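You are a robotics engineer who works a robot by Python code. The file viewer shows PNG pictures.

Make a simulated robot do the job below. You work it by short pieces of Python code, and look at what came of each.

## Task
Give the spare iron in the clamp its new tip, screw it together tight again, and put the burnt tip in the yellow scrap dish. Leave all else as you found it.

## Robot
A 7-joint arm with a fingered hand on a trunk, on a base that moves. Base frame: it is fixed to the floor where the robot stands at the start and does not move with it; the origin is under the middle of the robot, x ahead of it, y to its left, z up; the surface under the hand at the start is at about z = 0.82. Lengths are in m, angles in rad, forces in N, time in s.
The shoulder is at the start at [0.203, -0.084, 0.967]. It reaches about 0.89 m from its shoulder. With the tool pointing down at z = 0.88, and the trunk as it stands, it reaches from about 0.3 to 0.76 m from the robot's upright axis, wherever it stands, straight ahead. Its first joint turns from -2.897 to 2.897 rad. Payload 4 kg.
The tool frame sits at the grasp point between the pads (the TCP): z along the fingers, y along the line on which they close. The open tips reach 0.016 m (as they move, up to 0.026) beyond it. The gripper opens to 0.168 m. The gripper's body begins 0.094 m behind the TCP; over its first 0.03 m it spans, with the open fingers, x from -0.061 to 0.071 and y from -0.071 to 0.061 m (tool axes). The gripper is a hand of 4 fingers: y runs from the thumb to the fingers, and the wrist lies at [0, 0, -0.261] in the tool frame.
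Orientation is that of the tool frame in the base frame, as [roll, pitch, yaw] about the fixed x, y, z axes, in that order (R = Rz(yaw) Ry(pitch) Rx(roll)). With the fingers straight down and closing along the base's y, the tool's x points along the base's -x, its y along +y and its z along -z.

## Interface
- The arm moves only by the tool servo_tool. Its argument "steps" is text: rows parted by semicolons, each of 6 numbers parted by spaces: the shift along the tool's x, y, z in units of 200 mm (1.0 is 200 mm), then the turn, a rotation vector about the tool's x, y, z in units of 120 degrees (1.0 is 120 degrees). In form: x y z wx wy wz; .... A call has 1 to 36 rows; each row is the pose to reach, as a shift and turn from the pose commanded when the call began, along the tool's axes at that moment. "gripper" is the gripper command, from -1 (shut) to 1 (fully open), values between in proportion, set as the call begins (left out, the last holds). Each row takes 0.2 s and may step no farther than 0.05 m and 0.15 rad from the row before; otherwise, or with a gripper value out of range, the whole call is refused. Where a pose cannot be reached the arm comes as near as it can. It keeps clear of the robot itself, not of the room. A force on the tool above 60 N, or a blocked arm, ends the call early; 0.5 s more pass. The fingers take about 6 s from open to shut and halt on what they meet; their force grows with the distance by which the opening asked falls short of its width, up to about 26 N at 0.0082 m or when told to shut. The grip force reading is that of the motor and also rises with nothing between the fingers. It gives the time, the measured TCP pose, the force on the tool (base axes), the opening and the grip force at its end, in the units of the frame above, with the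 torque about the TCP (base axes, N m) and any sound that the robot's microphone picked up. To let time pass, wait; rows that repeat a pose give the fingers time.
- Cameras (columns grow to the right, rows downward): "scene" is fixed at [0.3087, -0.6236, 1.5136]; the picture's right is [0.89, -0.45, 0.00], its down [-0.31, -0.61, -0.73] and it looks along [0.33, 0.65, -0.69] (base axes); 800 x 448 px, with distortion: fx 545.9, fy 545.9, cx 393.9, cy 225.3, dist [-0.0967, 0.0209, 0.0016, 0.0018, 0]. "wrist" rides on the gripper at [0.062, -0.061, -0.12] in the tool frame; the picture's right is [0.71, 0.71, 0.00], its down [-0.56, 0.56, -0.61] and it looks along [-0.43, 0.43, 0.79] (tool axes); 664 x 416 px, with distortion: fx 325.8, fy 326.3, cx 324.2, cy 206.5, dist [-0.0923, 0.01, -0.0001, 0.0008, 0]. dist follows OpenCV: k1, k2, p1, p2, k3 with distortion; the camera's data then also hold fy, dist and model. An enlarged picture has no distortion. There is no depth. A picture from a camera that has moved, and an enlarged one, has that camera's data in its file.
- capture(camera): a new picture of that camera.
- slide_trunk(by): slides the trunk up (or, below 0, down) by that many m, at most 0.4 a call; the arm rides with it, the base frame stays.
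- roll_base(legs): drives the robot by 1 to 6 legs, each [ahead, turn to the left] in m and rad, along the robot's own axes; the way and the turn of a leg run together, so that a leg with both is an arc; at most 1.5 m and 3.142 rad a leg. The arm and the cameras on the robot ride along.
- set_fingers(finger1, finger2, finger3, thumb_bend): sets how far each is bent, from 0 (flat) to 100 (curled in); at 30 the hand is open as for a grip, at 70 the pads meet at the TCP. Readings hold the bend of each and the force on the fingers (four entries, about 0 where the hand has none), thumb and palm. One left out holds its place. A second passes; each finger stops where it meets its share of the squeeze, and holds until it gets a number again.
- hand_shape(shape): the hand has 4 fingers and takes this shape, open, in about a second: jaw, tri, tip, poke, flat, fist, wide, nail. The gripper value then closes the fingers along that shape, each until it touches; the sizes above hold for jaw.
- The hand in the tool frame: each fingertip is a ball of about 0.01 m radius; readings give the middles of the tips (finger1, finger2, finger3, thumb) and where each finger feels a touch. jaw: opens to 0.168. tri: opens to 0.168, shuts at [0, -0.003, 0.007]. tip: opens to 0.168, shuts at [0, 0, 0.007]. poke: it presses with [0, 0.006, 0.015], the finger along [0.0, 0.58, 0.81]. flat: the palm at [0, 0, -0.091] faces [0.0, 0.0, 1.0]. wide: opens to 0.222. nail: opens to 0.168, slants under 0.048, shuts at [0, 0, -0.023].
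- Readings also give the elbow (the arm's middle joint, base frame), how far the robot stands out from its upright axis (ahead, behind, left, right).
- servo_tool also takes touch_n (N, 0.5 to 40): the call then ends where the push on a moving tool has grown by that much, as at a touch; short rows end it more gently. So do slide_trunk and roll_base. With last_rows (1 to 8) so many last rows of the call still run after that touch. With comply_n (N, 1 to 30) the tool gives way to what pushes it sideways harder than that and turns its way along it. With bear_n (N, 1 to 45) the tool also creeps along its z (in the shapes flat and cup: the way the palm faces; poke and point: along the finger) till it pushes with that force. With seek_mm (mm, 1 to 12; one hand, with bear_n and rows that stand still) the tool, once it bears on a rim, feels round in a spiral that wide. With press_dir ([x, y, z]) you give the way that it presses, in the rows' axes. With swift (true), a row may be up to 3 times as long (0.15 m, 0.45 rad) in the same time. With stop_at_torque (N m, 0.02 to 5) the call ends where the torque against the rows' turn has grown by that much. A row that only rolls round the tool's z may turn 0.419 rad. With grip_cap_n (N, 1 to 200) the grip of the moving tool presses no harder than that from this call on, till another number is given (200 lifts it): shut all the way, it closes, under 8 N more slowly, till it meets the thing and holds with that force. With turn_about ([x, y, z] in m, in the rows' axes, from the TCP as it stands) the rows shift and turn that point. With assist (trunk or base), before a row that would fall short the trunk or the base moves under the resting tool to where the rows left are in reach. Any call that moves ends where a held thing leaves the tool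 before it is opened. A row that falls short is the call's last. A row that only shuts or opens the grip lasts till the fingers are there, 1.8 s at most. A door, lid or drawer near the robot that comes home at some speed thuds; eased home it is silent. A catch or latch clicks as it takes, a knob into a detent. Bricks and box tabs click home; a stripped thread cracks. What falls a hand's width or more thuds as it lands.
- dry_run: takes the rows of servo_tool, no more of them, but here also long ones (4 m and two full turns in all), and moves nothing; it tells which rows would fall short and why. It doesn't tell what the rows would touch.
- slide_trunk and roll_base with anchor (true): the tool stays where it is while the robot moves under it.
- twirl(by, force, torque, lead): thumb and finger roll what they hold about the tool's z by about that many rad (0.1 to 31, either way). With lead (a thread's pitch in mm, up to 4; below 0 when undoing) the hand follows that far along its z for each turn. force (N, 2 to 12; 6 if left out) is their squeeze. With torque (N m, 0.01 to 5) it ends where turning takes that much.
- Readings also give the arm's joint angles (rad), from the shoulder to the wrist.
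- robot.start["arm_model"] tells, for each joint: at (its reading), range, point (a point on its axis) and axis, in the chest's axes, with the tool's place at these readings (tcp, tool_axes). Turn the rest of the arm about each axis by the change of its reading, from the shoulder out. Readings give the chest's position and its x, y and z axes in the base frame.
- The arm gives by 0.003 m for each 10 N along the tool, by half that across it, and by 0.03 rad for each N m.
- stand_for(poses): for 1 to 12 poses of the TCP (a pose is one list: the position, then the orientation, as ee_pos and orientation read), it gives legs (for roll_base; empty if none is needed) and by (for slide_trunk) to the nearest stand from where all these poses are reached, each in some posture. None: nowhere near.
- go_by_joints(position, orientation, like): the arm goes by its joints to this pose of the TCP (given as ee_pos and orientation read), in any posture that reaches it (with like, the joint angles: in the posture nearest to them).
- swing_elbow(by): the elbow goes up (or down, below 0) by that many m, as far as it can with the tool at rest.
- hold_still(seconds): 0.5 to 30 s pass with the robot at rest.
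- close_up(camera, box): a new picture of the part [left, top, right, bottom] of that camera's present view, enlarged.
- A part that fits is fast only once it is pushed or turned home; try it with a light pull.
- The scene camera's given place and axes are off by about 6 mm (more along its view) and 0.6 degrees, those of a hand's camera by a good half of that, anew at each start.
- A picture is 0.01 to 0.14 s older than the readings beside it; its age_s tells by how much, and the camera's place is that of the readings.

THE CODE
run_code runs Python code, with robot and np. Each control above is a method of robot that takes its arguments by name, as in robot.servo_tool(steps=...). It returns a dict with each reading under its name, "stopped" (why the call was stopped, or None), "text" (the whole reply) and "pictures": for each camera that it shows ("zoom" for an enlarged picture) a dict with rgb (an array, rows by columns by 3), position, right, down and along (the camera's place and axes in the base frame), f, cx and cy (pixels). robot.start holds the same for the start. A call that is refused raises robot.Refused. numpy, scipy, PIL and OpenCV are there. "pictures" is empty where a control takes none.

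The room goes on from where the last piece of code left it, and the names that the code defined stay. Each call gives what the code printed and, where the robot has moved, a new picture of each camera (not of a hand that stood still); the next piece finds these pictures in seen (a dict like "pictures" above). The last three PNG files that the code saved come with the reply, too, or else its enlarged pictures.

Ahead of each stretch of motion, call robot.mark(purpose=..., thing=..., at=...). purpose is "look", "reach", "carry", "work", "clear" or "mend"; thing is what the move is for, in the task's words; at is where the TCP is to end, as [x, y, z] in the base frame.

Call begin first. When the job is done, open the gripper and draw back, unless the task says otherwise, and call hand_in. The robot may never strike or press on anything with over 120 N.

Request:
begin()

```text
The code runs in /workdir/runs/start0.
clock: 0.0
ee_pos: [0.4414, 0.0466, 1.1551]
orientation: [-3.141, 0.0, 3.141]
wrist_force: [-0.7, 0.8, 1.0]
moment: [0.0, -0.02, 0.02]
width: 0.168
grip_force: 0.1
shape: jaw
bend: [30.0, 30.0, 30.0, 30.0]
finger forces: [0.1, 0.0, 0.1, 0.0, 0.1, 0.0]
fingertips: [[0.0929, -0.0006, 0.0067], [-0.0007, 0.0923, 0.0069], [-0.0928, 0.0001, 0.0073], [-0.0004, -0.0927, 0.0073]]
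joint angles: [0.531, -1.033, -0.124, 1.449, 0.0, 1.819, -1.068]
elbow: [0.206, -0.0842, 1.3134]
trunk travel left (down, up): [-0.531, 0.059]
robot x, y, heading: [-0.0036, -0.0005, -0.003]
stands out: [0.546, 0.255, 0.267, 0.267]
chest position: [-0.0002, 0.0005, 1.0468]
chest axes: [[1.0, 0.0, 0.0], [0.0, 1.0, 0.0], [0.0, 0.0, 1.0]]
at 0 s; pictures: scene, wrist
```

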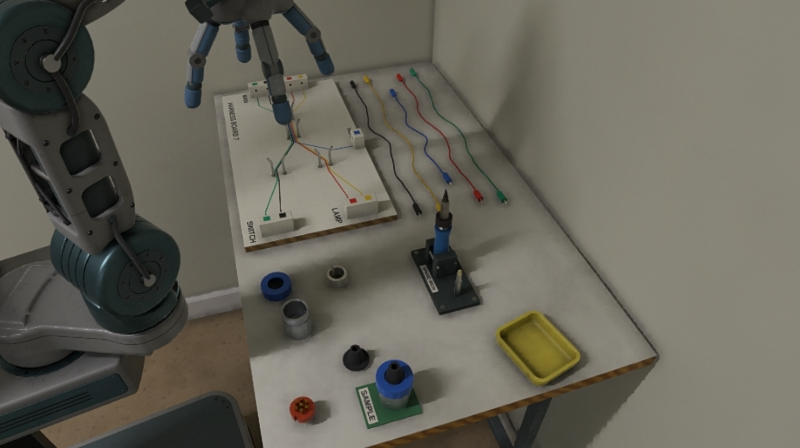

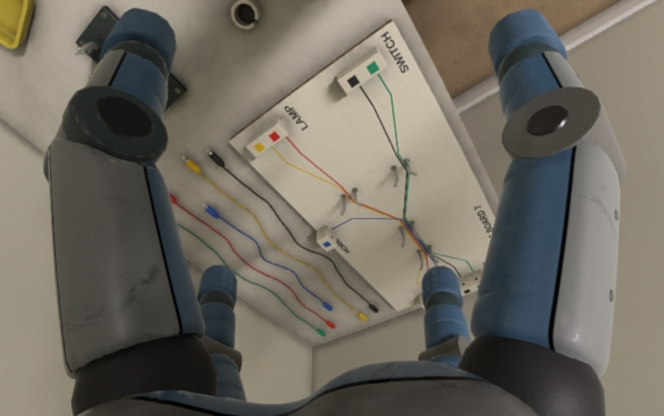

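```python
r=robot.close_up(camera="scene", box=[385,180,505,320])
z=r['pictures']['zoom']
print({k:v for k,v in z.items() if k!='rgb'}, z['rgb'].shape)
print(r['text'])
print(robot.start.keys())
print(robot.start['arm_model'])
for k,v in robot.start['pictures'].items(): print(k,{a:b for a,b in v.items() if a!='rgb'})
```

```text
{'position': array([ 0.3087, -0.6236,  1.5136]), 'right': array([ 0.8909, -0.4543,  0.    ]), 'down': array([-0.3118, -0.6114, -0.7273]), 'along': array([ 0.3304,  0.6479, -0.6863]), 'f': 1737.8, 'cx': 236.5, 'cy': 144.9, 'age_s': 0.135} (448, 800, 3)
3.18 times; it has an f, cx and cy of its own
dict_keys(['stopped', 'text', 'clock', 'ee_pos', 'orientation', 'wrist_force', 'moment', 'width', 'grip_force', 'shape', 'bend', 'finger forces', 'fingertips', 'joint angles', 'elbow', 'trunk travel left (down, up)', 'robot x, y, heading', 'stands out', 'chest position', 'chest axes', 'pictures', 'arm_model'])
{'at': [0.53093, -1.03393, -0.12444, 1.44775, 0.00017, 1.81811, -1.06779], 'range': [[-2.86234, 2.86234], [-2.35619, 2.35619], [-1.46608, 2.05949], [0.03491, 2.56563], [-1.46608, 1.46608], [-2.00713, 2.00713], [-3.00197, 3.00197]], 'point': [[0.06, 0.0, -0.1597], [0.2031, -0.0841, -0.0797], [0.2031, -0.0841, 0.0001], [0.2059, -0.0826, 0.2648], [0.3778, 0.012, 0.3514], [0.4414, 0.047, 0.3698], [0.4414, 0.047, 0.2998]], 'axis': [[0.0, 0.0, -1.0], [0.0, 0.0, -1.0], [-0.4821, 0.8761, 0.0], [-0.4821, 0.8761, 0.0], [0.2146, 0.1181, -0.9695], [-0.482, 0.8762, 0.0001], [0.0001, 0.0001, -1.0]], 'slides': [False, False, False, False, False, False, False], 'tcp': [0.4414, 0.0471, 0.109], 'tool_axes': [[-1.0, 0.0, -0.0001], [0.0, 1.0, 0.0001], [0.0001, 0.0001, -1.0]]}
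scene {'position': array([ 0.3087, -0.6236,  1.5136]), 'right': array([ 0.8909, -0.4543,  0.    ]), 'down': array([-0.3118, -0.6114, -0.7273]), 'along': array([ 0.3304,  0.6479, -0.6863]), 'f': 545.9, 'cx': 393.9, 'cy': 225.3, 'fy': 545.9, 'dist': array([-0.0967,  0.0209,  0.0016,  0.0018,  0.    ]), 'model': 'radial', 'age_s': 0.135}
wrist {'position': array([ 0.3784, -0.0124,  1.2757]), 'right': array([-7.063e-01,  7.079e-01, -1.000e-04]), 'down': array([0.5583, 0.5572, 0.6148]), 'along': array([ 0.4353,  0.4341, -0.7888]), 'f': 325.8, 'cx': 324.2, 'cy': 206.5, 'fy': 326.3, 'dist': array([-0.0923,  0.01  , -0.0001,  0.0008,  0.    ]), 'model': 'radial', 'age_s': 0.138}
at 0 s; pictures: 002_zoom.png
```

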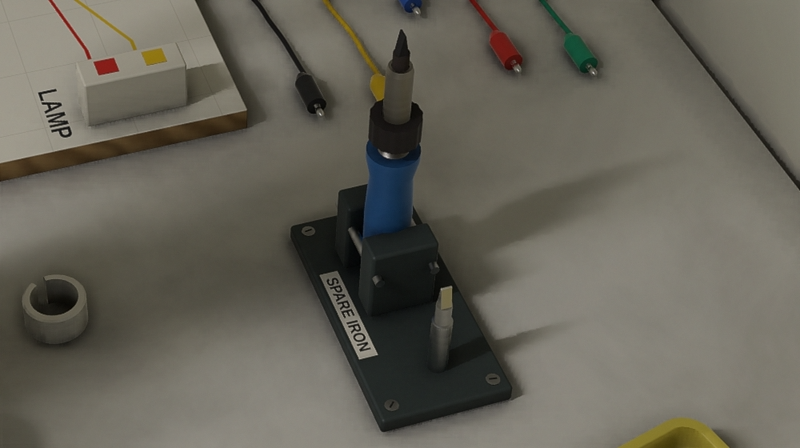

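```python
from PIL import Image
import cv2
Z={}
for n,b in [('a',[410,180,480,255]),('b',[420,245,490,320]),('c',[240,240,600,448])]:
    r=robot.close_up(camera="scene", box=b); Z[n]=r['pictures']['zoom']; print(r['text'],Z[n]['f'],Z[n]['cx'],Z[n]['cy'])
```

```text
5.96 times; it has an f, cx and cy of its own 3252.9 94.7 270.9
5.94 times; it has an f, cx and cy of its own 3245.3 35.5 -117.3
2.10 times; it has an f, cx and cy of its own 1144.3 343.8 -31.0
at 0 s; pictures: 003_zoom.png, 004_zoom.png, 005_zoom.png
```

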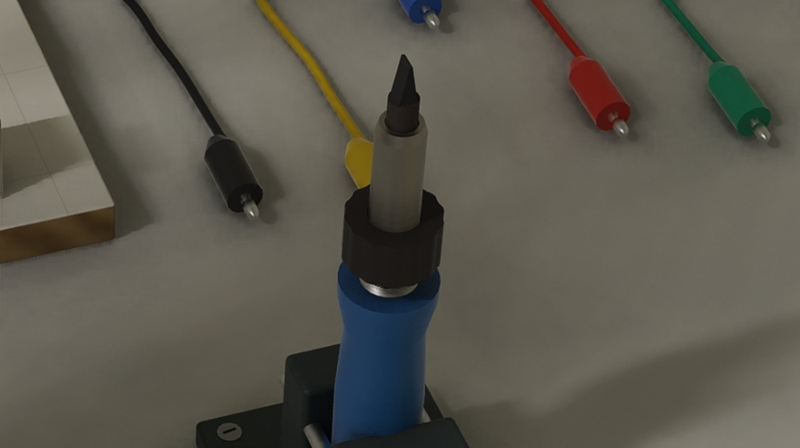

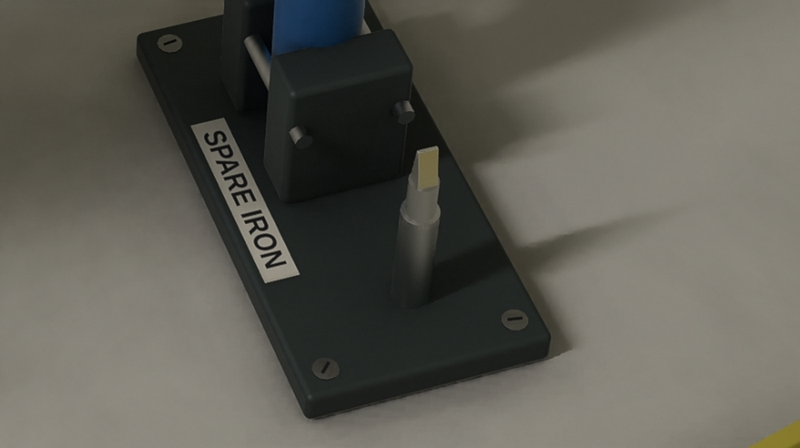

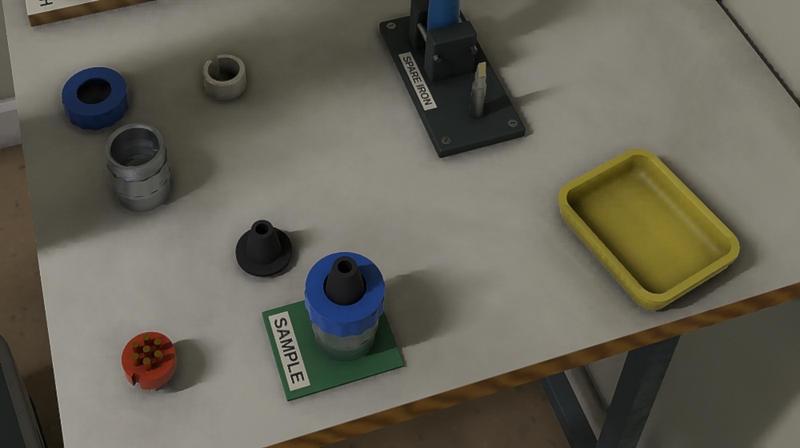

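```python
from scipy.spatial.transform import Rotation as Rot
def ray(p,u,v):
    if 'dist' in p and p['dist'] is not None:
        K=np.array([[p['f'],0,p['cx']],[0,p.get('fy',p['f']),p['cy']],[0,0,1]])
        x,y=cv2.undistortPoints(np.array([[[u,v]]],float),K,np.array(p['dist'],float))[0,0]
    else:
        x,y=(u-p['cx'])/p['f'],(v-p['cy'])/p['f']
    d=np.array(p['along'])+x*np.array(p['right'])+y*np.array(p['down'])
    return np.array(p['position'],float),d/np.linalg.norm(d)
def onz(p,u,v,z):
    o,d=ray(p,u,v); return o+d*(z-o[2])/d[2]
def proj(p,P):
    q=np.array(P)-p['position']; c=np.array([q@p['right'],q@p['down'],q@p['along']])
    x,y=c[0]/c[2],c[1]/c[2]
    if 'dist' in p and p['dist'] is not None:
        k1,k2,p1,p2,k3=p['dist']; r2=x*x+y*y; s=1+k1*r2+k2*r2*r2
        x,y=x*s+2*p1*x*y+p2*(r2+2*x*x), y*s+p1*(r2+2*y*y)+2*p2*x*y
    return np.array([p['f']*x+p['cx'],p.get('fy',p['f'])*y+p['cy']])
def tri(rays):
    A=np.zeros((3,3));b=np.zeros(3)
    for o,d in rays:
        M=np.eye(3)-np.outer(d,d);A+=M;b+=M@o
    P=np.linalg.solve(A,b)
    return P,[float(np.linalg.norm(np.cross(P-o,d))) for o,d in rays]
def onaxis(p,u,v,xy):
    o,d=ray(p,u,v); t=((np.array(xy)-o[:2])@d[:2])/(d[:2]@d[:2]); P=o+t*d
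    return P, t
np.set_printoptions(precision=4,suppress=True)
b=Z['b']
for n,(u,v,z) in dict(s1=(170,43,.83),s2=(325,369,.83),s3=(514,320,.83),tipbase=(412,296,.83),corner=(310,418,.82),c2=(550,357,.82)).items(): print(n,onz(b,u,v,z))
c=Z['c']
for n,(u,v,z) in dict(d1=(640,150,.84),d2=(558,192,.84),d3=(652,304,.84),d4=(742,250,.84)).items(): print(n,onz(c,u,v,z))
W0=robot.close_up(camera="wrist", box=[60,0,280,140])['pictures']['zoom']
print({k:v for k,v in W0.items() if k!='rgb'})
```

```text
s1 [ 0.6418 -0.0568  0.83  ]
s2 [ 0.6209 -0.1803  0.83  ]
s3 [ 0.6745 -0.1891  0.83  ]
tipbase [ 0.6545 -0.1696  0.83  ]
corner [ 0.6135 -0.186   0.82  ]
c2 [ 0.6816 -0.1978  0.82  ]
d1 [ 0.7388 -0.2591  0.84  ]
d2 [ 0.6637 -0.2626  0.84  ]
d3 [ 0.6676 -0.364   0.84  ]
d4 [ 0.7478 -0.3591  0.84  ]
{'position': array([ 0.3784, -0.0124,  1.2757]), 'right': array([-0.7063,  0.7079, -0.0001]), 'down': array([0.5583, 0.5572, 0.6148]), 'along': array([ 0.4353,  0.4341, -0.7888]), 'f': 825.5, 'cx': 763.3, 'cy': 584.3, 'age_s': 0.138}
at 0 s; pictures: 006_zoom.png
```

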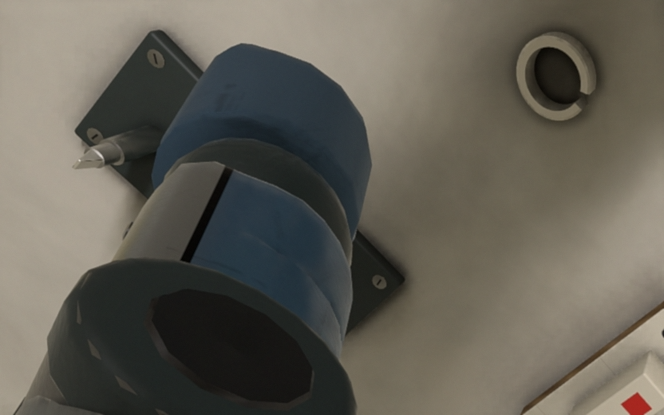

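```python
S={}
for n,(p1,p2) in dict(s1=((170,43),(379,282)),s2=((325,369),(156,59)),s3=((514,320),(94,135)),tiptop=((428,148),(75,164))).items():
    S[n]=tri([ray(b,*p1),ray(W0,*p2)]); print(n,S[n])
print(tri([ray(c,224,70),ray(W0,556,77)]))
s1,s2,s3=[S[k][0] for k in('s1','s2','s3')]
print(np.linalg.norm(s1-s2),np.linalg.norm(s3-s2))
ex=(s3-s2)/np.linalg.norm(s3-s2); ey=(s1-s2)/np.linalg.norm(s1-s2)
print(ex,ey)
mid=(s1+s3)/2; print(mid)
a=Z['a']
# iron axis on the plate's centre line
for n,(u,v) in dict(top=(404,56),tipneck=(403,98),sleevetop=(401,123),nuttop=(394,211),nutbot=(391,258),handletop=(388,282)).items():
    o,d=ray(a,u,v); nrm=np.array([ey[1],-ey[0],0]); t=((mid-o)@nrm)/(d@nrm); print(n,o+t*d,t)
for n,(u,v) in dict(top=(428,148),neck=(424,183),shoulder=(420,213),base=(412,295)).items():
    o,d=ray(b,u,v); nrm=np.array([ey[1],-ey[0],0]); t=((mid-o)@nrm)/(d@nrm); print(n,o+t*d,t)
def crop(p,box,s,name):
    im=Image.fromarray(np.asarray(p['rgb']).astype(np.uint8)).crop(box); im=im.resize((im.width*s,im.height*s),Image.BICUBIC)
    im=im.point(lambda x:int(255*(x/255)**0.6)); im.save(name)
crop(a,(300,40,500,340),3,'a.png'); crop(b,(340,130,500,330),4,'b.png')
```

```text
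s1 (array([ 0.6356, -0.0565,  0.8255]), [0.007596816816201149, 0.007596816816200993])
s2 (array([ 0.6142, -0.1809,  0.8274]), [0.007130096424428549, 0.007130096424428748])
s3 (array([ 0.6679, -0.1902,  0.8272]), [0.007172578480701557, 0.007172578480701566])
tiptop (array([ 0.6488, -0.1692,  0.8851]), [0.006736998966611308, 0.0067369989666110726])
(array([ 0.489 , -0.0455,  0.8357]), [0.00871297663639014, 0.008712976636390165])
0.12626720735469413 0.05448314356893042
[ 0.9854 -0.1703 -0.002 ] [ 0.1691  0.9855 -0.0149]
[ 0.6518 -0.1233  0.8264]
top [ 0.6535 -0.1131  1.0085] 0.7966364019679163
tipneck [ 0.6533 -0.1146  0.9964] 0.8033470462666779
sleevetop [ 0.6532 -0.1147  0.9883] 0.8084871002701322
nuttop [ 0.6532 -0.115   0.9592] 0.827508842152905
nutbot [ 0.6531 -0.1156  0.9434] 0.8377263237044749
handletop [ 0.6532 -0.115   0.9344] 0.8442822545750174
top [ 0.6409 -0.1865  0.9132] 0.8135782739709654
neck [ 0.6409 -0.1866  0.9003] 0.8230327171221048
shoulder [ 0.6409 -0.1865  0.8887] 0.8318130872991348
base [ 0.6407 -0.1877  0.8576] 0.8547229808431944
at 0 s; pictures: a.png, b.png
```

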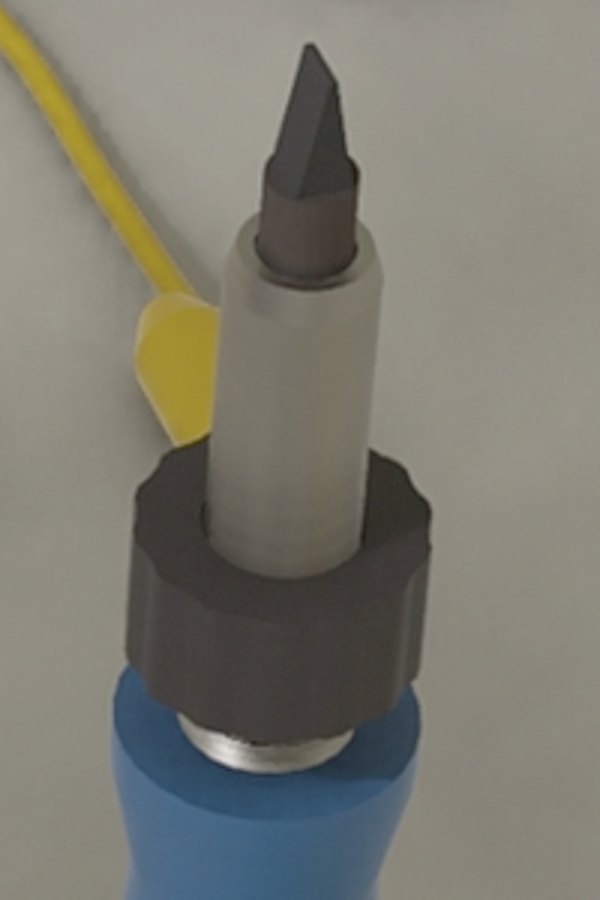

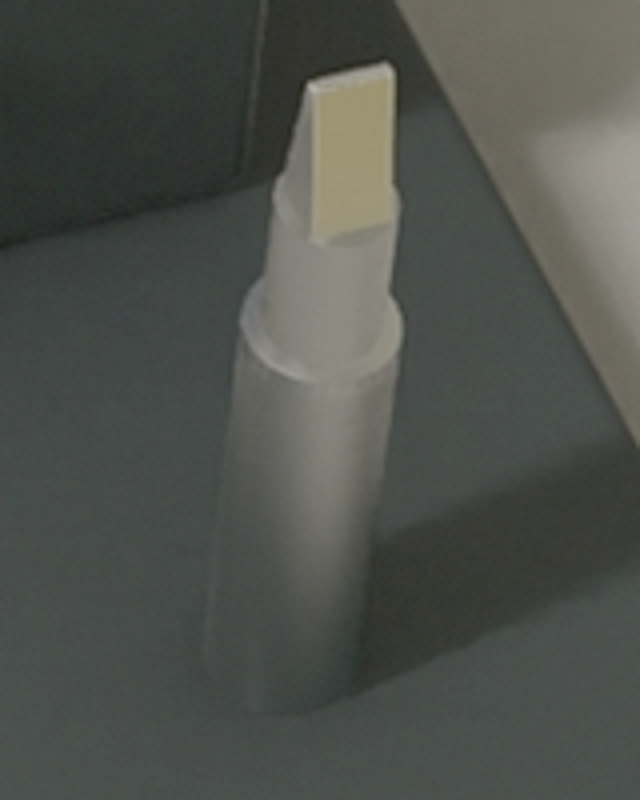

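```python
def zoom(cam,box):
    return robot.close_up(camera=cam, box=[int(round(x)) for x in box])['pictures']['zoom']
W0b=zoom('wrist',[230,40,410,165])
W0c=zoom('wrist',[300,215,490,335])
Sb=zoom('scene',[235,120,415,240])
st0={k:v for k,v in robot.start.items() if k!='pictures'}
sc=robot.start['pictures']['scene']
for uv in [(658,356),(432,63),(215,95),(257,448)]: print(onz(sc,*uv,.82))
print(repr(st0['ee_pos']),repr(st0['orientation']))
np.set_printoptions(precision=7); print(W0b['position'],W0b['right']); np.set_printoptions(precision=4)
```

```text
[ 0.8667 -0.4047  0.82  ]
[1.0303 0.5619 0.82  ]
[0.4567 0.6679 0.82  ]
[ 0.2889 -0.2661  0.82  ]
[0.4414, 0.0466, 1.1551] [-3.141, 0.0, 3.141]
[ 0.3784 -0.0124  1.2757] [-0.7063  0.7079 -0.0001]
at 0 s; pictures: 007_zoom.png, 008_zoom.png, 009_zoom.png
```

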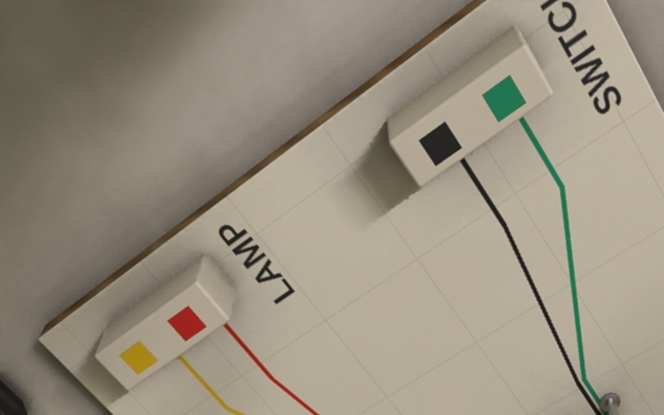

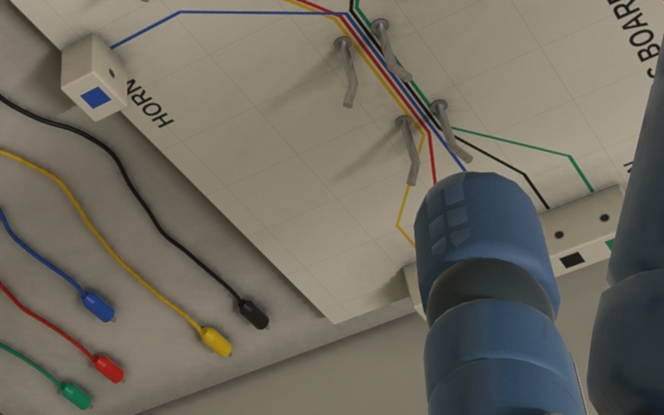

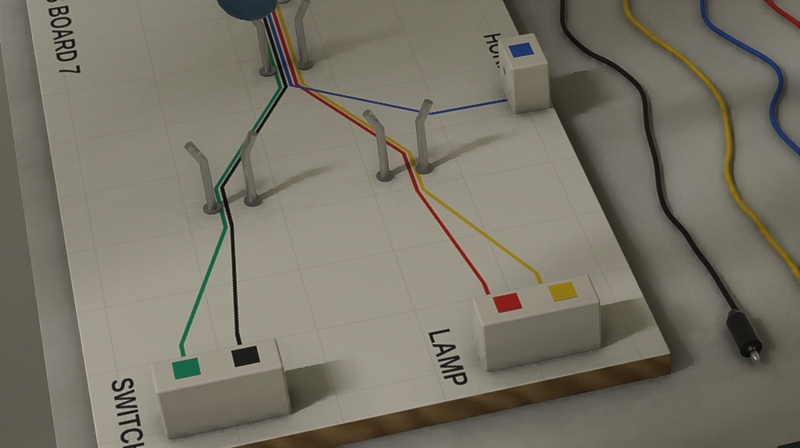

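```python
Sh=zoom('scene',[150,0,370,130])
print({k:v for k,v in Sh.items() if k!='rgb'})
def Rof(r): return Rot.from_euler('xyz',r['orientation']).as_matrix()
R0=Rof(st0)
for t in st0['fingertips']: print(proj(Sh,np.array(st0['ee_pos'])+R0@np.array(t)), proj(robot.start['pictures']['wrist'],np.array(st0['ee_pos'])+R0@np.array(t)))
```

```text
{'position': array([ 0.3087, -0.6236,  1.5136]), 'right': array([ 0.8909, -0.4543,  0.    ]), 'down': array([-0.3118, -0.6114, -0.7273]), 'along': array([ 0.3304,  0.6479, -0.6863]), 'f': 1759.8, 'cx': 848.2, 'cy': 756.4, 'age_s': 0.135}
[170.252  362.3305] [495.5857  35.3223]
[340.7167 216.5753] [427.1259 275.3339]
[608.2669 260.6336] [211.6658 274.6529]
[469.9383 418.2944] [139.2715  38.8613]
at 0 s; pictures: 010_zoom.png
```

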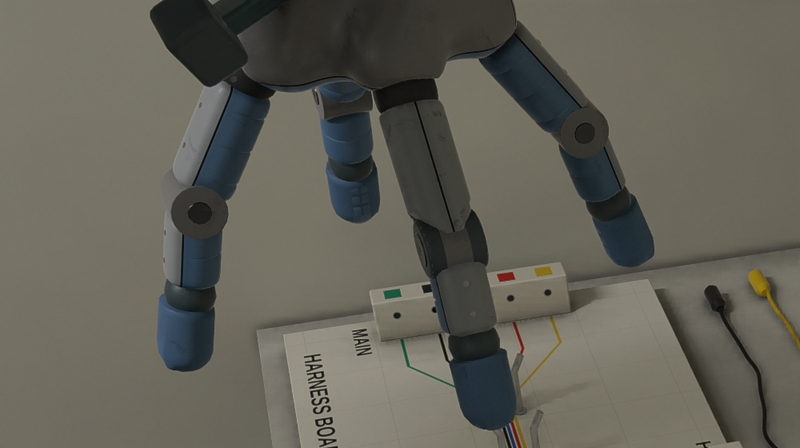

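```python
Rdown=np.array([[-1,0,0],[0,1,0],[0,0,-1.]])
def Rz(deg): return Rot.from_euler('z',deg,degrees=True).as_matrix()
def RT(deg): return Rz(deg)@Rdown
G=dict(p=np.array(st0['ee_pos']),R=R0.copy(),last=st0)
LOG=[]
def show(r):
    G['last']=r; LOG.append({k:v for k,v in r.items() if k!='pictures'})
    print(r['text'] if r.get('stopped') else '', end='')
    Rm=Rof(r); 
    print('\nt',r['clock'],'pos',r['ee_pos'],'ori',r['orientation'],'F',r['wrist_force'],'M',r['moment'],'w',r['width'],'gf',r['grip_force'],'ff',r['finger forces'],'\n tips',r['fingertips'],'stopped',r['stopped'])
def sync(r=None):
    r=r or G['last']; G['p']=np.array(r['ee_pos']); G['R']=Rof(r)
def gw(w): return float(np.clip(2*w/0.168-1,-1,1))
def rows_of(poses):
    out=[]
    for p,R in poses:
        d=G['R'].T@(np.array(p)-G['p'])/0.2; w=Rot.from_matrix(G['R'].T@R).as_rotvec()/np.radians(120)
        out.append(' '.join('%.6f'%x for x in list(d)+list(w)))
    return '; '.join(out)
def line(p1,R1=None,step=0.03,astep=0.12,n=None,ease=True,p0=None,Ra=None):
    p0=G['p'] if p0 is None else np.array(p0); Ra=G['R'] if Ra is None else Ra; R1=Ra if R1 is None else R1; p1=np.array(p1,float)
    w=Rot.from_matrix(Ra.T@R1).as_rotvec()
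    k=1.25 if ease else 1
    n=n or max(1,int(np.ceil(k*max(np.linalg.norm(p1-p0)/step,np.linalg.norm(w)/astep))))
    out=[]
    for i in range(1,n+1):
        s=i/n
        if ease: s=0.5*s+0.5*(3*s*s-2*s**3)
        out.append((p0+(p1-p0)*s,Ra@Rot.from_rotvec(w*s).as_matrix()))
    return out
def run(poses,**kw):
    r=robot.servo_tool(steps=rows_of(poses),**kw); show(r)
    if r['stopped'] or 'bear_n' in kw or 'comply_n' in kw: sync(r)
    else: G['p'],G['R']=np.array(poses[-1][0]),poses[-1][1]
    return r
tgt=[0.652,-0.11,1.05]
P=line(tgt,RT(-79),n=16)
print(robot.dry_run(steps=rows_of(P+[([0.652,-0.11,0.94],RT(-79)),([0.65,-0.17,0.87],RT(-51)),([0.70,-0.31,0.87],RT(-79))]))['text'])
robot.mark(purpose="reach",thing="nut of the spare iron",at=[0.652,-0.11,0.95])
r=robot.hand_shape(shape='tip'); show(r)
r=run(P,gripper=gw(0.06)); print(r['text'])
```

```text
every row is in reach
fingertips at the last pose, as now bent (base frame): [[0.682, -0.218, 0.864], [0.792, -0.291, 0.864], [0.718, -0.4, 0.864], [0.609, -0.327, 0.864]]

t 0.9 pos [0.4414, 0.0466, 1.1551] ori [-3.141, 0.0, 3.141] F [-0.6, 0.3, 0.6] M [-0.02, 0.02, 0.01] w 0.168 gf 0.0 ff [0.0, 0.0, 0.1, 0.0, 0.0, 0.0] 
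 tips [[0.1199, -0.0001, -0.0094], [-0.0007, 0.0923, 0.0069], [-0.1201, 0.0002, -0.01], [-0.0004, -0.0927, 0.0073]] stopped None

t 4.5 pos [0.6518, -0.1084, 1.0504] ori [3.141, -0.005, 1.761] F [-0.2, -0.1, -0.6] M [0.02, 0.02, 0.01] w 0.0587 gf 0.1 ff [0.1, 0.1, 0.0, 0.1, 0.1, 0.0] 
 tips [[0.1243, -0.0003, -0.013], [0.0001, 0.0396, 0.007], [-0.1233, 0.0, -0.012], [0.0, -0.0389, 0.0069]] stopped None
clock: 4.5
ee_pos: [0.6518, -0.1084, 1.0504]
orientation: [3.141, -0.005, 1.761]
wrist_force: [-0.2, -0.1, -0.6]
moment: [0.02, 0.02, 0.01]
width: 0.0587
grip_force: 0.1
shape: tip
bend: [4.0, 56.0, 4.0, 56.0]
finger forces: [0.1, 0.1, 0.0, 0.1, 0.1, 0.0]
fingertips: [[0.1243, -0.0003, -0.013], [0.0001, 0.0396, 0.007], [-0.1233, 0.0, -0.012], [0.0, -0.0389, 0.0069]]
joint angles: [0.469, -0.398, 0.52, 0.986, 0.042, 1.639, -0.302]
elbow: [0.3679, -0.0866, 1.2549]
joints allow a turn about the tool's z of: [3.491, -2.793]
trunk travel left (down, up): [-0.531, 0.059]
robot x, y, heading: [-0.0036, -0.0005, -0.003]
stands out: [0.735, 0.255, 0.267, 0.267]
chest position: [-0.0001, 0.0006, 1.0468]
chest axes: [[1.0, 0.0, -0.0001], [0.0, 1.0, -0.0001], [0.0001, 0.0001, 1.0]]
at 5 s; pictures: scene, wrist
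```

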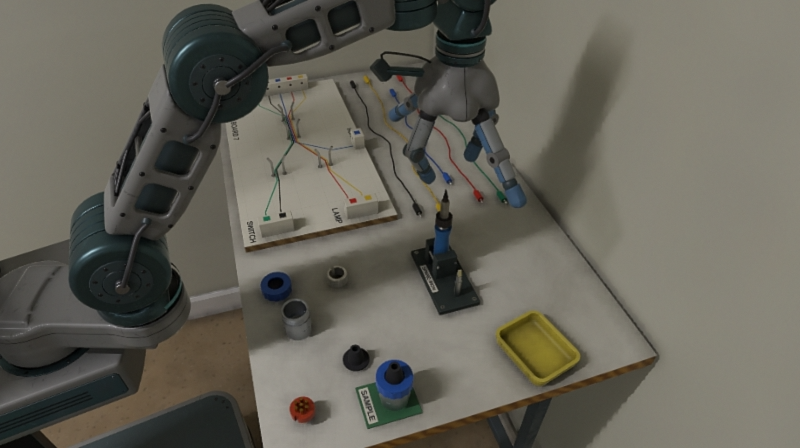

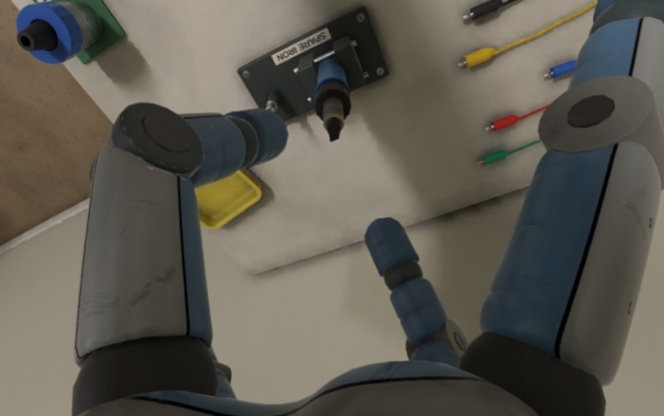

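```python
st1=G['last']; seen1=dict(seen)
W1=zoom('wrist',[225,0,405,150])
W1b=zoom('wrist',[440,0,600,170])
S1=zoom('scene',[380,60,540,230])
print({k:v for k,v in W1.items() if k!='rgb'})
```

```text
{'position': array([ 0.5792, -0.0579,  1.1709]), 'right': array([0.5608, 0.828 , 0.0026]), 'down': array([ 0.6526, -0.4439,  0.6141]), 'along': array([ 0.5096, -0.3426, -0.7892]), 'f': 845.5, 'cx': 357.8, 'cy': 561.7, 'age_s': 0.122}
at 5 s; pictures: 015_zoom.png, 016_zoom.png, 017_zoom.png
```

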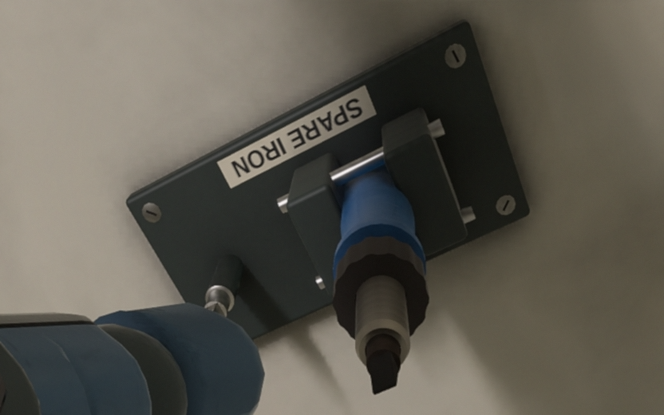

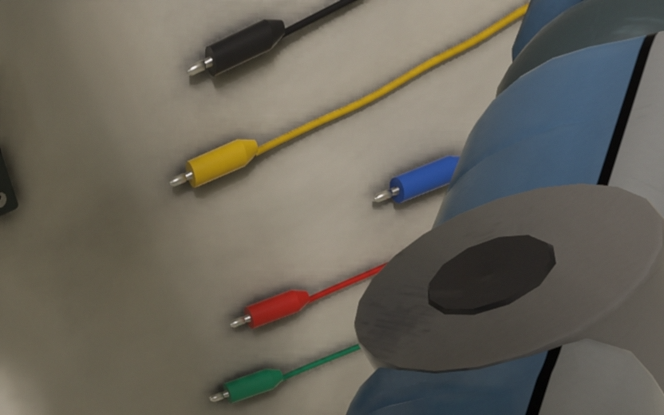

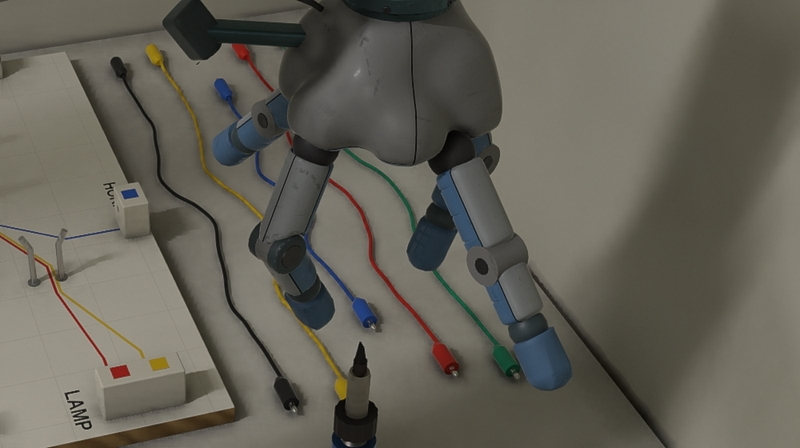

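```python
W1c=zoom('wrist',[285,75,385,150])
W1d=zoom('wrist',[220,90,430,280])
W1e=zoom('wrist',[0,0,140,80])
```

```text
at 5 s; pictures: 018_zoom.png, 019_zoom.png, 020_zoom.png
```

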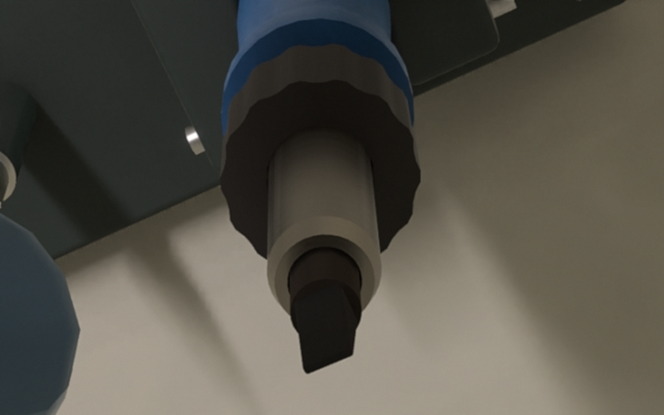

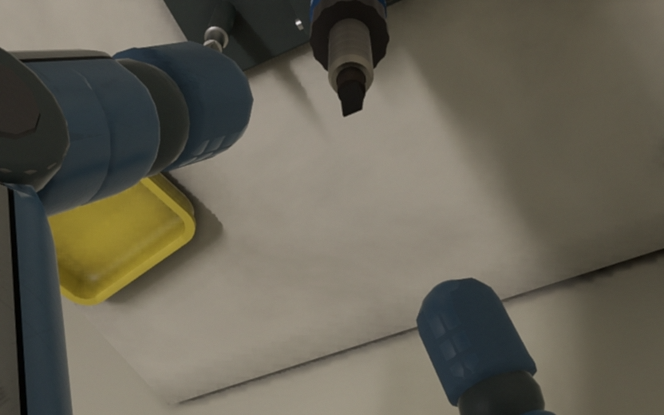

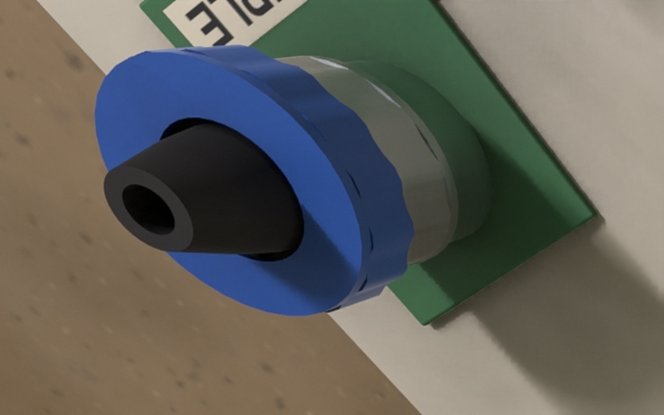

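```python
w0=robot.start['pictures']['wrist']
crop(w0,(150,135,250,235),8,'a.png')
crop(w0,(0,0,664,320),2,'b.png')
crop(seen1['wrist'],(220,240,300,300),8,'c.png')
```

```text
at 5 s; pictures: a.png, b.png, c.png
```

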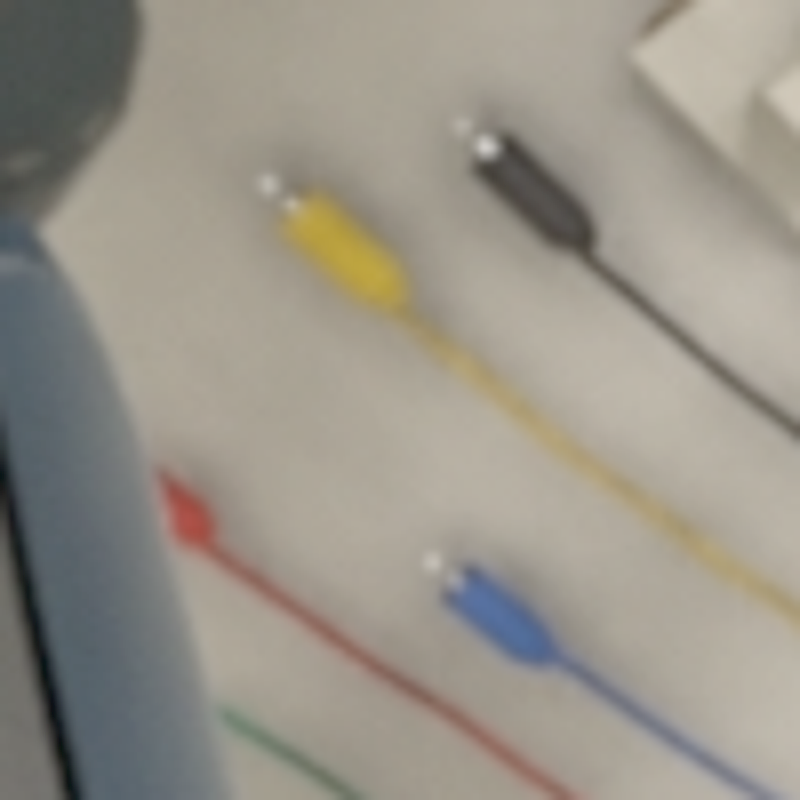

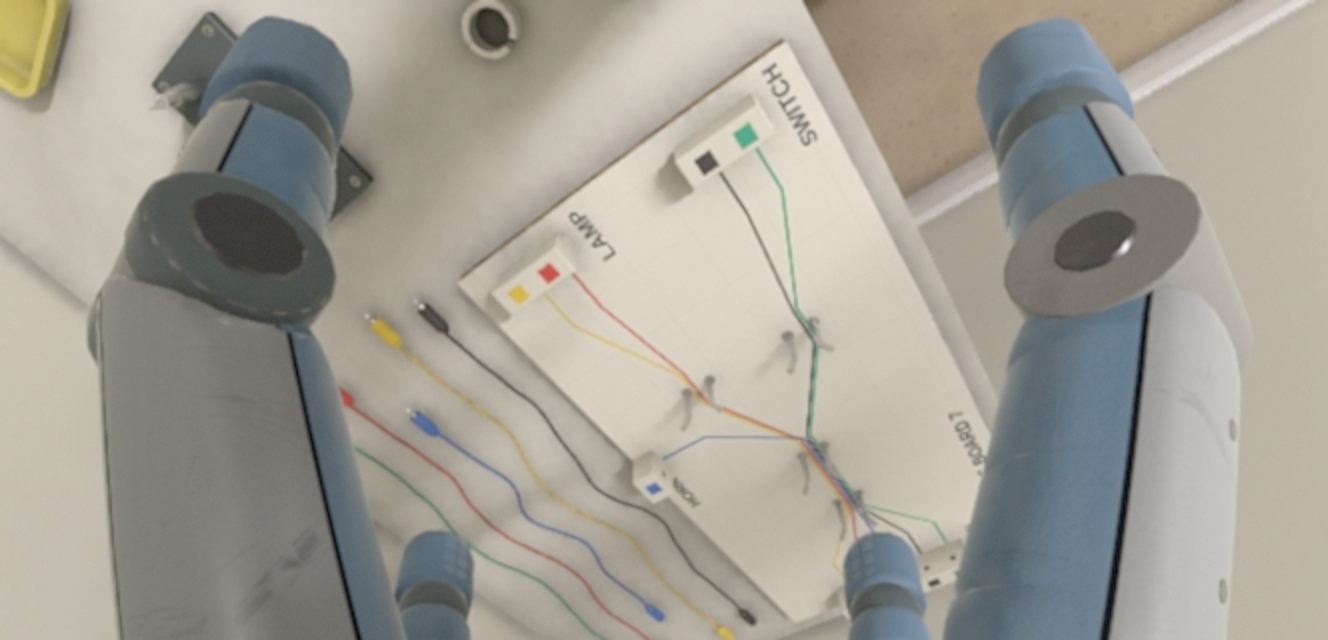

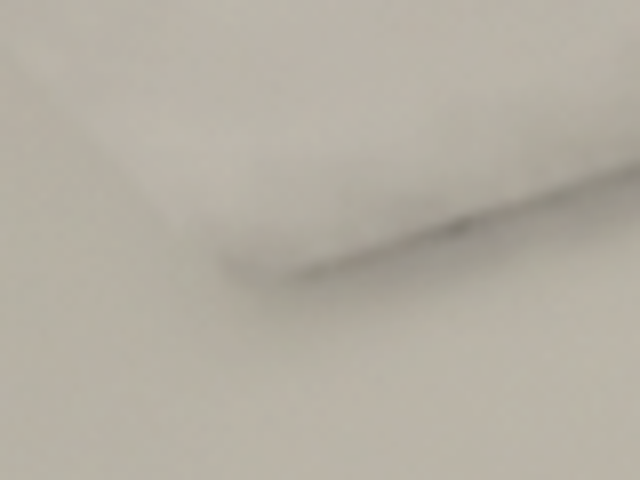

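```python
from scipy.optimize import least_squares
def camR(p):
    M=np.array([p['right'],p['down'],p['along']],float).T; U,_,V=np.linalg.svd(M); return U@V
MO=[]
def addmount(r,p):
    Rm=Rof(r); MO.append((Rm.T@(np.array(p['position'])-np.array(r['ee_pos'])),Rm.T@camR(p)))
addmount(st0,w0); addmount(st1,W1)
for m in MO: print(m[0],Rot.from_matrix(m[1]).as_rotvec())
def mount():
    t=np.mean([m[0] for m in MO],0); t0=np.array([.062,-.061,-.12]); t=np.clip(t,t0-.0004,t0+.0004)
    return t,Rot.from_matrix([m[1] for m in MO]).mean().as_matrix()
def toolpose(p):
    t,Rm=mount(); Rt=camR(p)@Rm.T; return np.array(p['position'])-Rt@t,Rt
print(toolpose(w0)[0],toolpose(W1)[0])
def isscene(p): return abs(p['position'][2]-1.5136)<1e-3
CAL=np.zeros(12)
def cor(p,cal=None):
    cal=CAL if cal is None else cal; x=cal[:6] if isscene(p) else cal[6:12]
    Rc=camR(p); q=dict(p); q['position']=np.array(p['position'])+Rc@x[:3]; Rn=Rc@Rot.from_rotvec(x[3:]).as_matrix()
    q['right'],q['down'],q['along']=Rn.T; return q
OBS=[]
def ob(n,p,u,v,s=1.5): OBS.append((n,{k:w for k,w in p.items() if k!='rgb'},np.array([u,v],float),s))
ob('s1',b,170,43);ob('s1',W0,379,282);ob('s1',W1,455,55.5)
ob('s2',b,325,369);ob('s2',W0,156,59);ob('s2',W1,152,212)
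ob('s3',b,514,320);ob('s3',W0,94,135)
ob('ntop',b,428,148);ob('ntop',W0,75,164)
ob('nsh',b,420,212,2);ob('nsh',W1,220,299,2)
ob('ring',c,224,70,2);ob('ring',W0,556,77,2)
for n,p1,p2 in [('gr',(186.5,368),(504,98)),('bk',(245.5,356),(440,143.5)),('rd',(507,302.5),(186.5,323.5)),('ye',(562.5,291.5),(138.5,357.5))]: ob(n,Sb,*p1);ob(n,W0b,*p2)
ob('bl',Sb,521,49.5);ob('bl',W0c,95.5,97.5)
ob('pk',a,254,216,3);ob('pk',W1b,190,71,2);ob('pk',w0,150+460/8-.5,135+124/8-.5,1)
ob('pb',a,435,25,3);ob('pb',W1b,375,200,2);ob('pb',w0,150+430/8-.5,135+559/8-.5,1)
ob('py',W1b,172,183,2);ob('py',w0,150+266/8-.5,135+181/8-.5,1)
ob('pr',a,624,134,3);ob('pr',W1b,232,325,2)
ob('pg',a,766,138,3);ob('pg',W1b,211,399,2)
ob('top',a,403.5,58,4);ob('top',W1c,329,364,3)
ob('slv',a,402,124,2);ob('slv',W1c,324,281,2)
ob('nut',a,394.5,214,2);ob('nut',W1c,320,178,2)
ob('smp',c,344,266);ob('smp',W1e,149,209,3)
ob('gc',c,405,362.5,2);ob('gc',W1e,422,324,4)
FT=[]
def ft(r,pw,i,p,u,v,s): FT.append(({k:w for k,w in pw.items() if k!='rgb'},np.array(r['fingertips'][i]) if not isinstance(r,np.ndarray) else r,{k:w for k,w in p.items() if k!='rgb'},np.array([u,v],float),s))
for i,uv in enumerate([(185,347),(354,199),(628,243),(487,404)]): ft(st0,w0,i,Sh,*uv,3)
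for i,uv in enumerate([(230,149),(426,252),(548,368),(315,310)]): ft(st1,W1,i,S1,*uv,3)
for i,uv in enumerate([(523,42),(440,283),(218,282),(141,42)]): ft(st0,w0,i,w0,*uv,3)
ft(np.array([0,-.0393,.007]),W1,3,W1d,196,100,4); ft(np.array([0,.0393,.007]),W1,1,W1d,460,320,4)
def BA(verbose=True):
    global CAL,PT
    names=sorted({o[0] for o in OBS}); X0=[tri([ray(cor(o[1]),*o[2]) for o in OBS if o[0]==n])[0] for n in names]
    TP=[toolpose(f[0]) for f in FT]
    def res(x):
        cal=x[:12]; X=dict(zip(names,x[12:].reshape(-1,3))); out=[]
        for n,p,uv,s in OBS: out+=list((proj(cor(p,cal),X[n])-uv)/s)
        for (pw,t,p,uv,s),(tp,tR) in zip(FT,TP): out+=list((proj(cor(p,cal),tp+tR@t)-uv)/s)
        out+=list(cal/np.array([.006,.006,.01,.01,.01,.01,.004,.004,.006,.006,.006,.006]))
        return np.array(out)
    so=least_squares(res,np.r_[CAL,np.ravel(X0)],x_scale=0.001,loss='soft_l1')
    CAL=so.x[:12]; PT=dict(zip(names,so.x[12:].reshape(-1,3))); rr=res(so.x)
    sd=np.sqrt(np.diag(np.linalg.inv(so.jac.T@so.jac)))
    print('cal',CAL,'\nsd',sd[:12])
    for i,n in enumerate(names): print(n,PT[n],sd[12+3*i:15+3*i],[np.round(rr[2*j:2*j+2],1).tolist() for j,o in enumerate(OBS) if o[0]==n])
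    print(np.round(rr[2*len(OBS):-12].reshape(-1,2),1).tolist())
BA()
```

```text
[ 0.063  -0.0591 -0.1206] [-0.6276 -0.2599  0.7565]
[ 0.0639 -0.0617 -0.1202] [-0.6288 -0.2619  0.7554]
[0.4407 0.0481 1.1552] [ 0.6505 -0.1072  1.0503]
cal [-0.0058 -0.0025  0.003  -0.0096 -0.0032 -0.0029 -0.0028 -0.0046  0.0056
 -0.0073 -0.0079 -0.007 ] 
sd [0.0034 0.0031 0.0024 0.0039 0.0043 0.0022 0.0008 0.0007 0.001  0.0029
 0.0035 0.0028]
bk [0.4458 0.095  0.8653] [0.001  0.0013 0.0025] [[0.1, -0.0], [0.0, -0.0]]
bl [0.667  0.2723 0.863 ] [0.0029 0.0035 0.0041] [[-0.1, 0.2], [-0.1, 0.2]]
gc [ 0.4993 -0.3186  0.8219] [0.001  0.0013 0.0024] [[-0.5, 0.1], [0.1, 0.4]]
gr [0.4182 0.0994 0.8654] [0.001  0.0014 0.0025] [[-0.1, 0.0], [-0.1, 0.0]]
nsh [ 0.6443 -0.1691  0.8616] [0.0009 0.0008 0.0019] [[-0.0, 0.0], [0.0, 0.0]]
ntop [ 0.6443 -0.1691  0.8868] [0.0009 0.0007 0.0019] [[-0.1, 0.1], [-0.1, 0.2]]
nut [ 0.6505 -0.1043  0.9432] [0.0008 0.0005 0.0015] [[-0.2, 0.1], [0.0, 0.1]]
pb [0.7829 0.0774 0.8229] [0.0028 0.0024 0.0042] [[0.3, -0.0], [0.0, -0.5], [-0.4, 0.1]]
pg [ 0.847  -0.0194  0.8235] [0.0029 0.0019 0.0037] [[-0.2, 0.2], [0.1, 0.3]]
pk [0.6845 0.0234 0.8224] [0.0016 0.0014 0.0032] [[0.2, -0.0], [-0.0, -0.2], [-0.1, -0.0]]
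pr [0.8088 0.0037 0.8226] [0.0027 0.0019 0.0038] [[0.2, -0.1], [-0.1, -0.2]]
py [0.7242 0.002  0.8214] [0.0033 0.0016 0.0062] [[0.0, 0.0], [-0.0, -0.0]]
rd [0.572  0.0749 0.8648] [0.0013 0.0013 0.0025] [[-0.0, 0.0], [-0.0, 0.0]]
ring [ 0.4866 -0.0476  0.8349] [0.0012 0.0009 0.0032] [[-0.6, 0.3], [-0.3, 0.2]]
s1 [ 0.6307 -0.059   0.8282] [0.0009 0.0007 0.0022] [[0.1, 0.0], [-0.1, -0.1], [0.1, -0.1]]
s2 [ 0.6109 -0.181   0.8283] [0.0007 0.0006 0.0021] [[0.1, -0.1], [0.5, -0.2], [-0.2, 0.3]]
s3 [ 0.6638 -0.1902  0.8291] [0.0011 0.0008 0.0023] [[0.0, -0.0], [0.0, -0.0]]
slv [ 0.6507 -0.1043  0.9741] [0.0008 0.0005 0.0013] [[0.2, -0.1], [-0.0, -0.1]]
smp [ 0.4753 -0.2824  0.9016] [0.0009 0.001  0.0017] [[0.8, -0.0], [-0.1, -0.3]]
top [ 0.6503 -0.1039  0.9959] [0.0009 0.0006 0.0016] [[0.6, -0.3], [-0.1, -0.2]]
ye [0.5997 0.0707 0.8642] [0.0014 0.0013 0.0026] [[-0.1, 0.1], [-0.1, 0.1]]
[[0.1, -0.4], [0.5, 0.1], [-1.2, 0.6], [-0.1, -0.2], [-0.1, -0.6], [-0.7, -0.0], [-1.1, 1.4], [0.3, -1.2], [-0.7, -0.5], [-0.3, 0.4], [0.1, -0.1], [1.6, -0.3], [0.5, 1.0], [-0.0, 0.2]]
at 5 s; pictures: none, as the robot has not moved
```

```python
tp,tR=toolpose(W1); print(G['p'],tp,Rot.from_matrix(tR@RT(-79).T).as_rotvec())
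d=np.array([0.6506,-0.1043,0.9425])-tp
r=run(line(G['p']+d,n=8),gripper=gw(0.038))
st2=r
W2=zoom('wrist',[245,120,435,340]); addmount(r,W2); print(G['p'],toolpose(W2)[0],MO[-1][0])
S2=zoom('scene',[405,180,485,255])
```

```text
[ 0.652 -0.11   1.05 ] [ 0.6505 -0.1072  1.0503] [ 0.0038  0.     -0.0016]

t 6.5 pos [0.6529, -0.1061, 0.9412] ori [3.141, -0.003, 1.763] F [0.5, 0.5, 0.0] M [0.0, 0.02, -0.01] w 0.0384 gf 0.1 ff [0.0, 0.1, 0.0, 0.0, 0.0, 0.0] 
 tips [[0.1243, -0.0003, -0.013], [0.0002, 0.0281, 0.0059], [-0.1233, 0.0, -0.012], [0.0001, -0.0292, 0.0075]] stopped None
[ 0.6521 -0.1071  0.9422] [ 0.6514 -0.1055  0.9411] [ 0.0633 -0.0622 -0.1202]
at 7 s; pictures: scene, wrist, 022_zoom.png, 023_zoom.png
```

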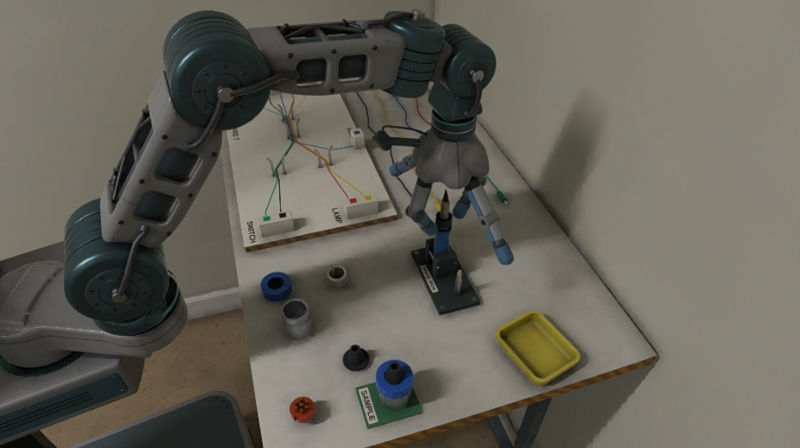

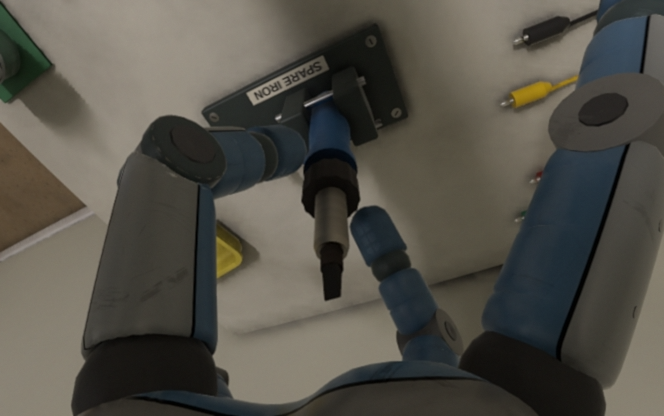

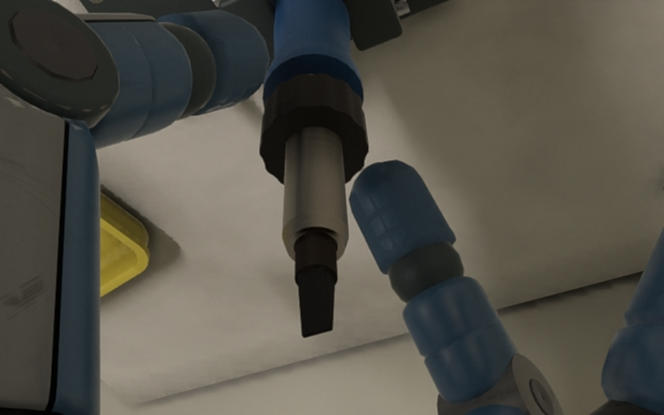

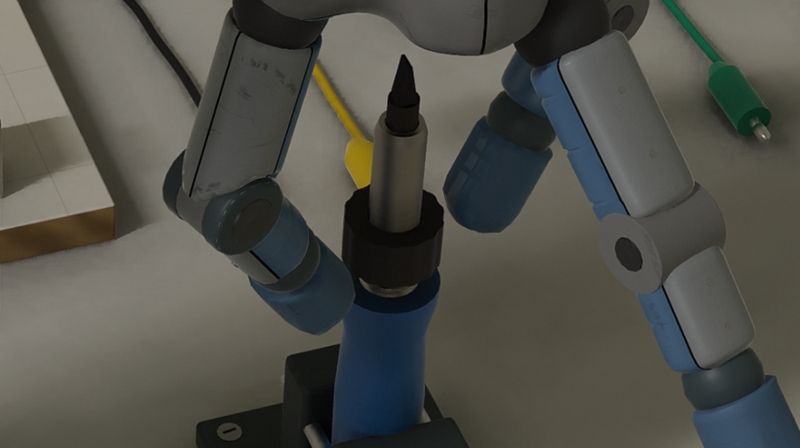

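```python
def mount():
    t=np.mean([m[0] for m in MO]+[np.array([.062,-.061,-.12])],0)
    return t,Rot.from_matrix([m[1] for m in MO]).mean().as_matrix()
W2b=zoom('wrist',[195,15,420,160])
W2c=zoom('wrist',[255,115,410,255])
W2d=zoom('wrist',[480,10,600,130])
```

```text
at 7 s; pictures: 025_zoom.png, 026_zoom.png, 027_zoom.png
```

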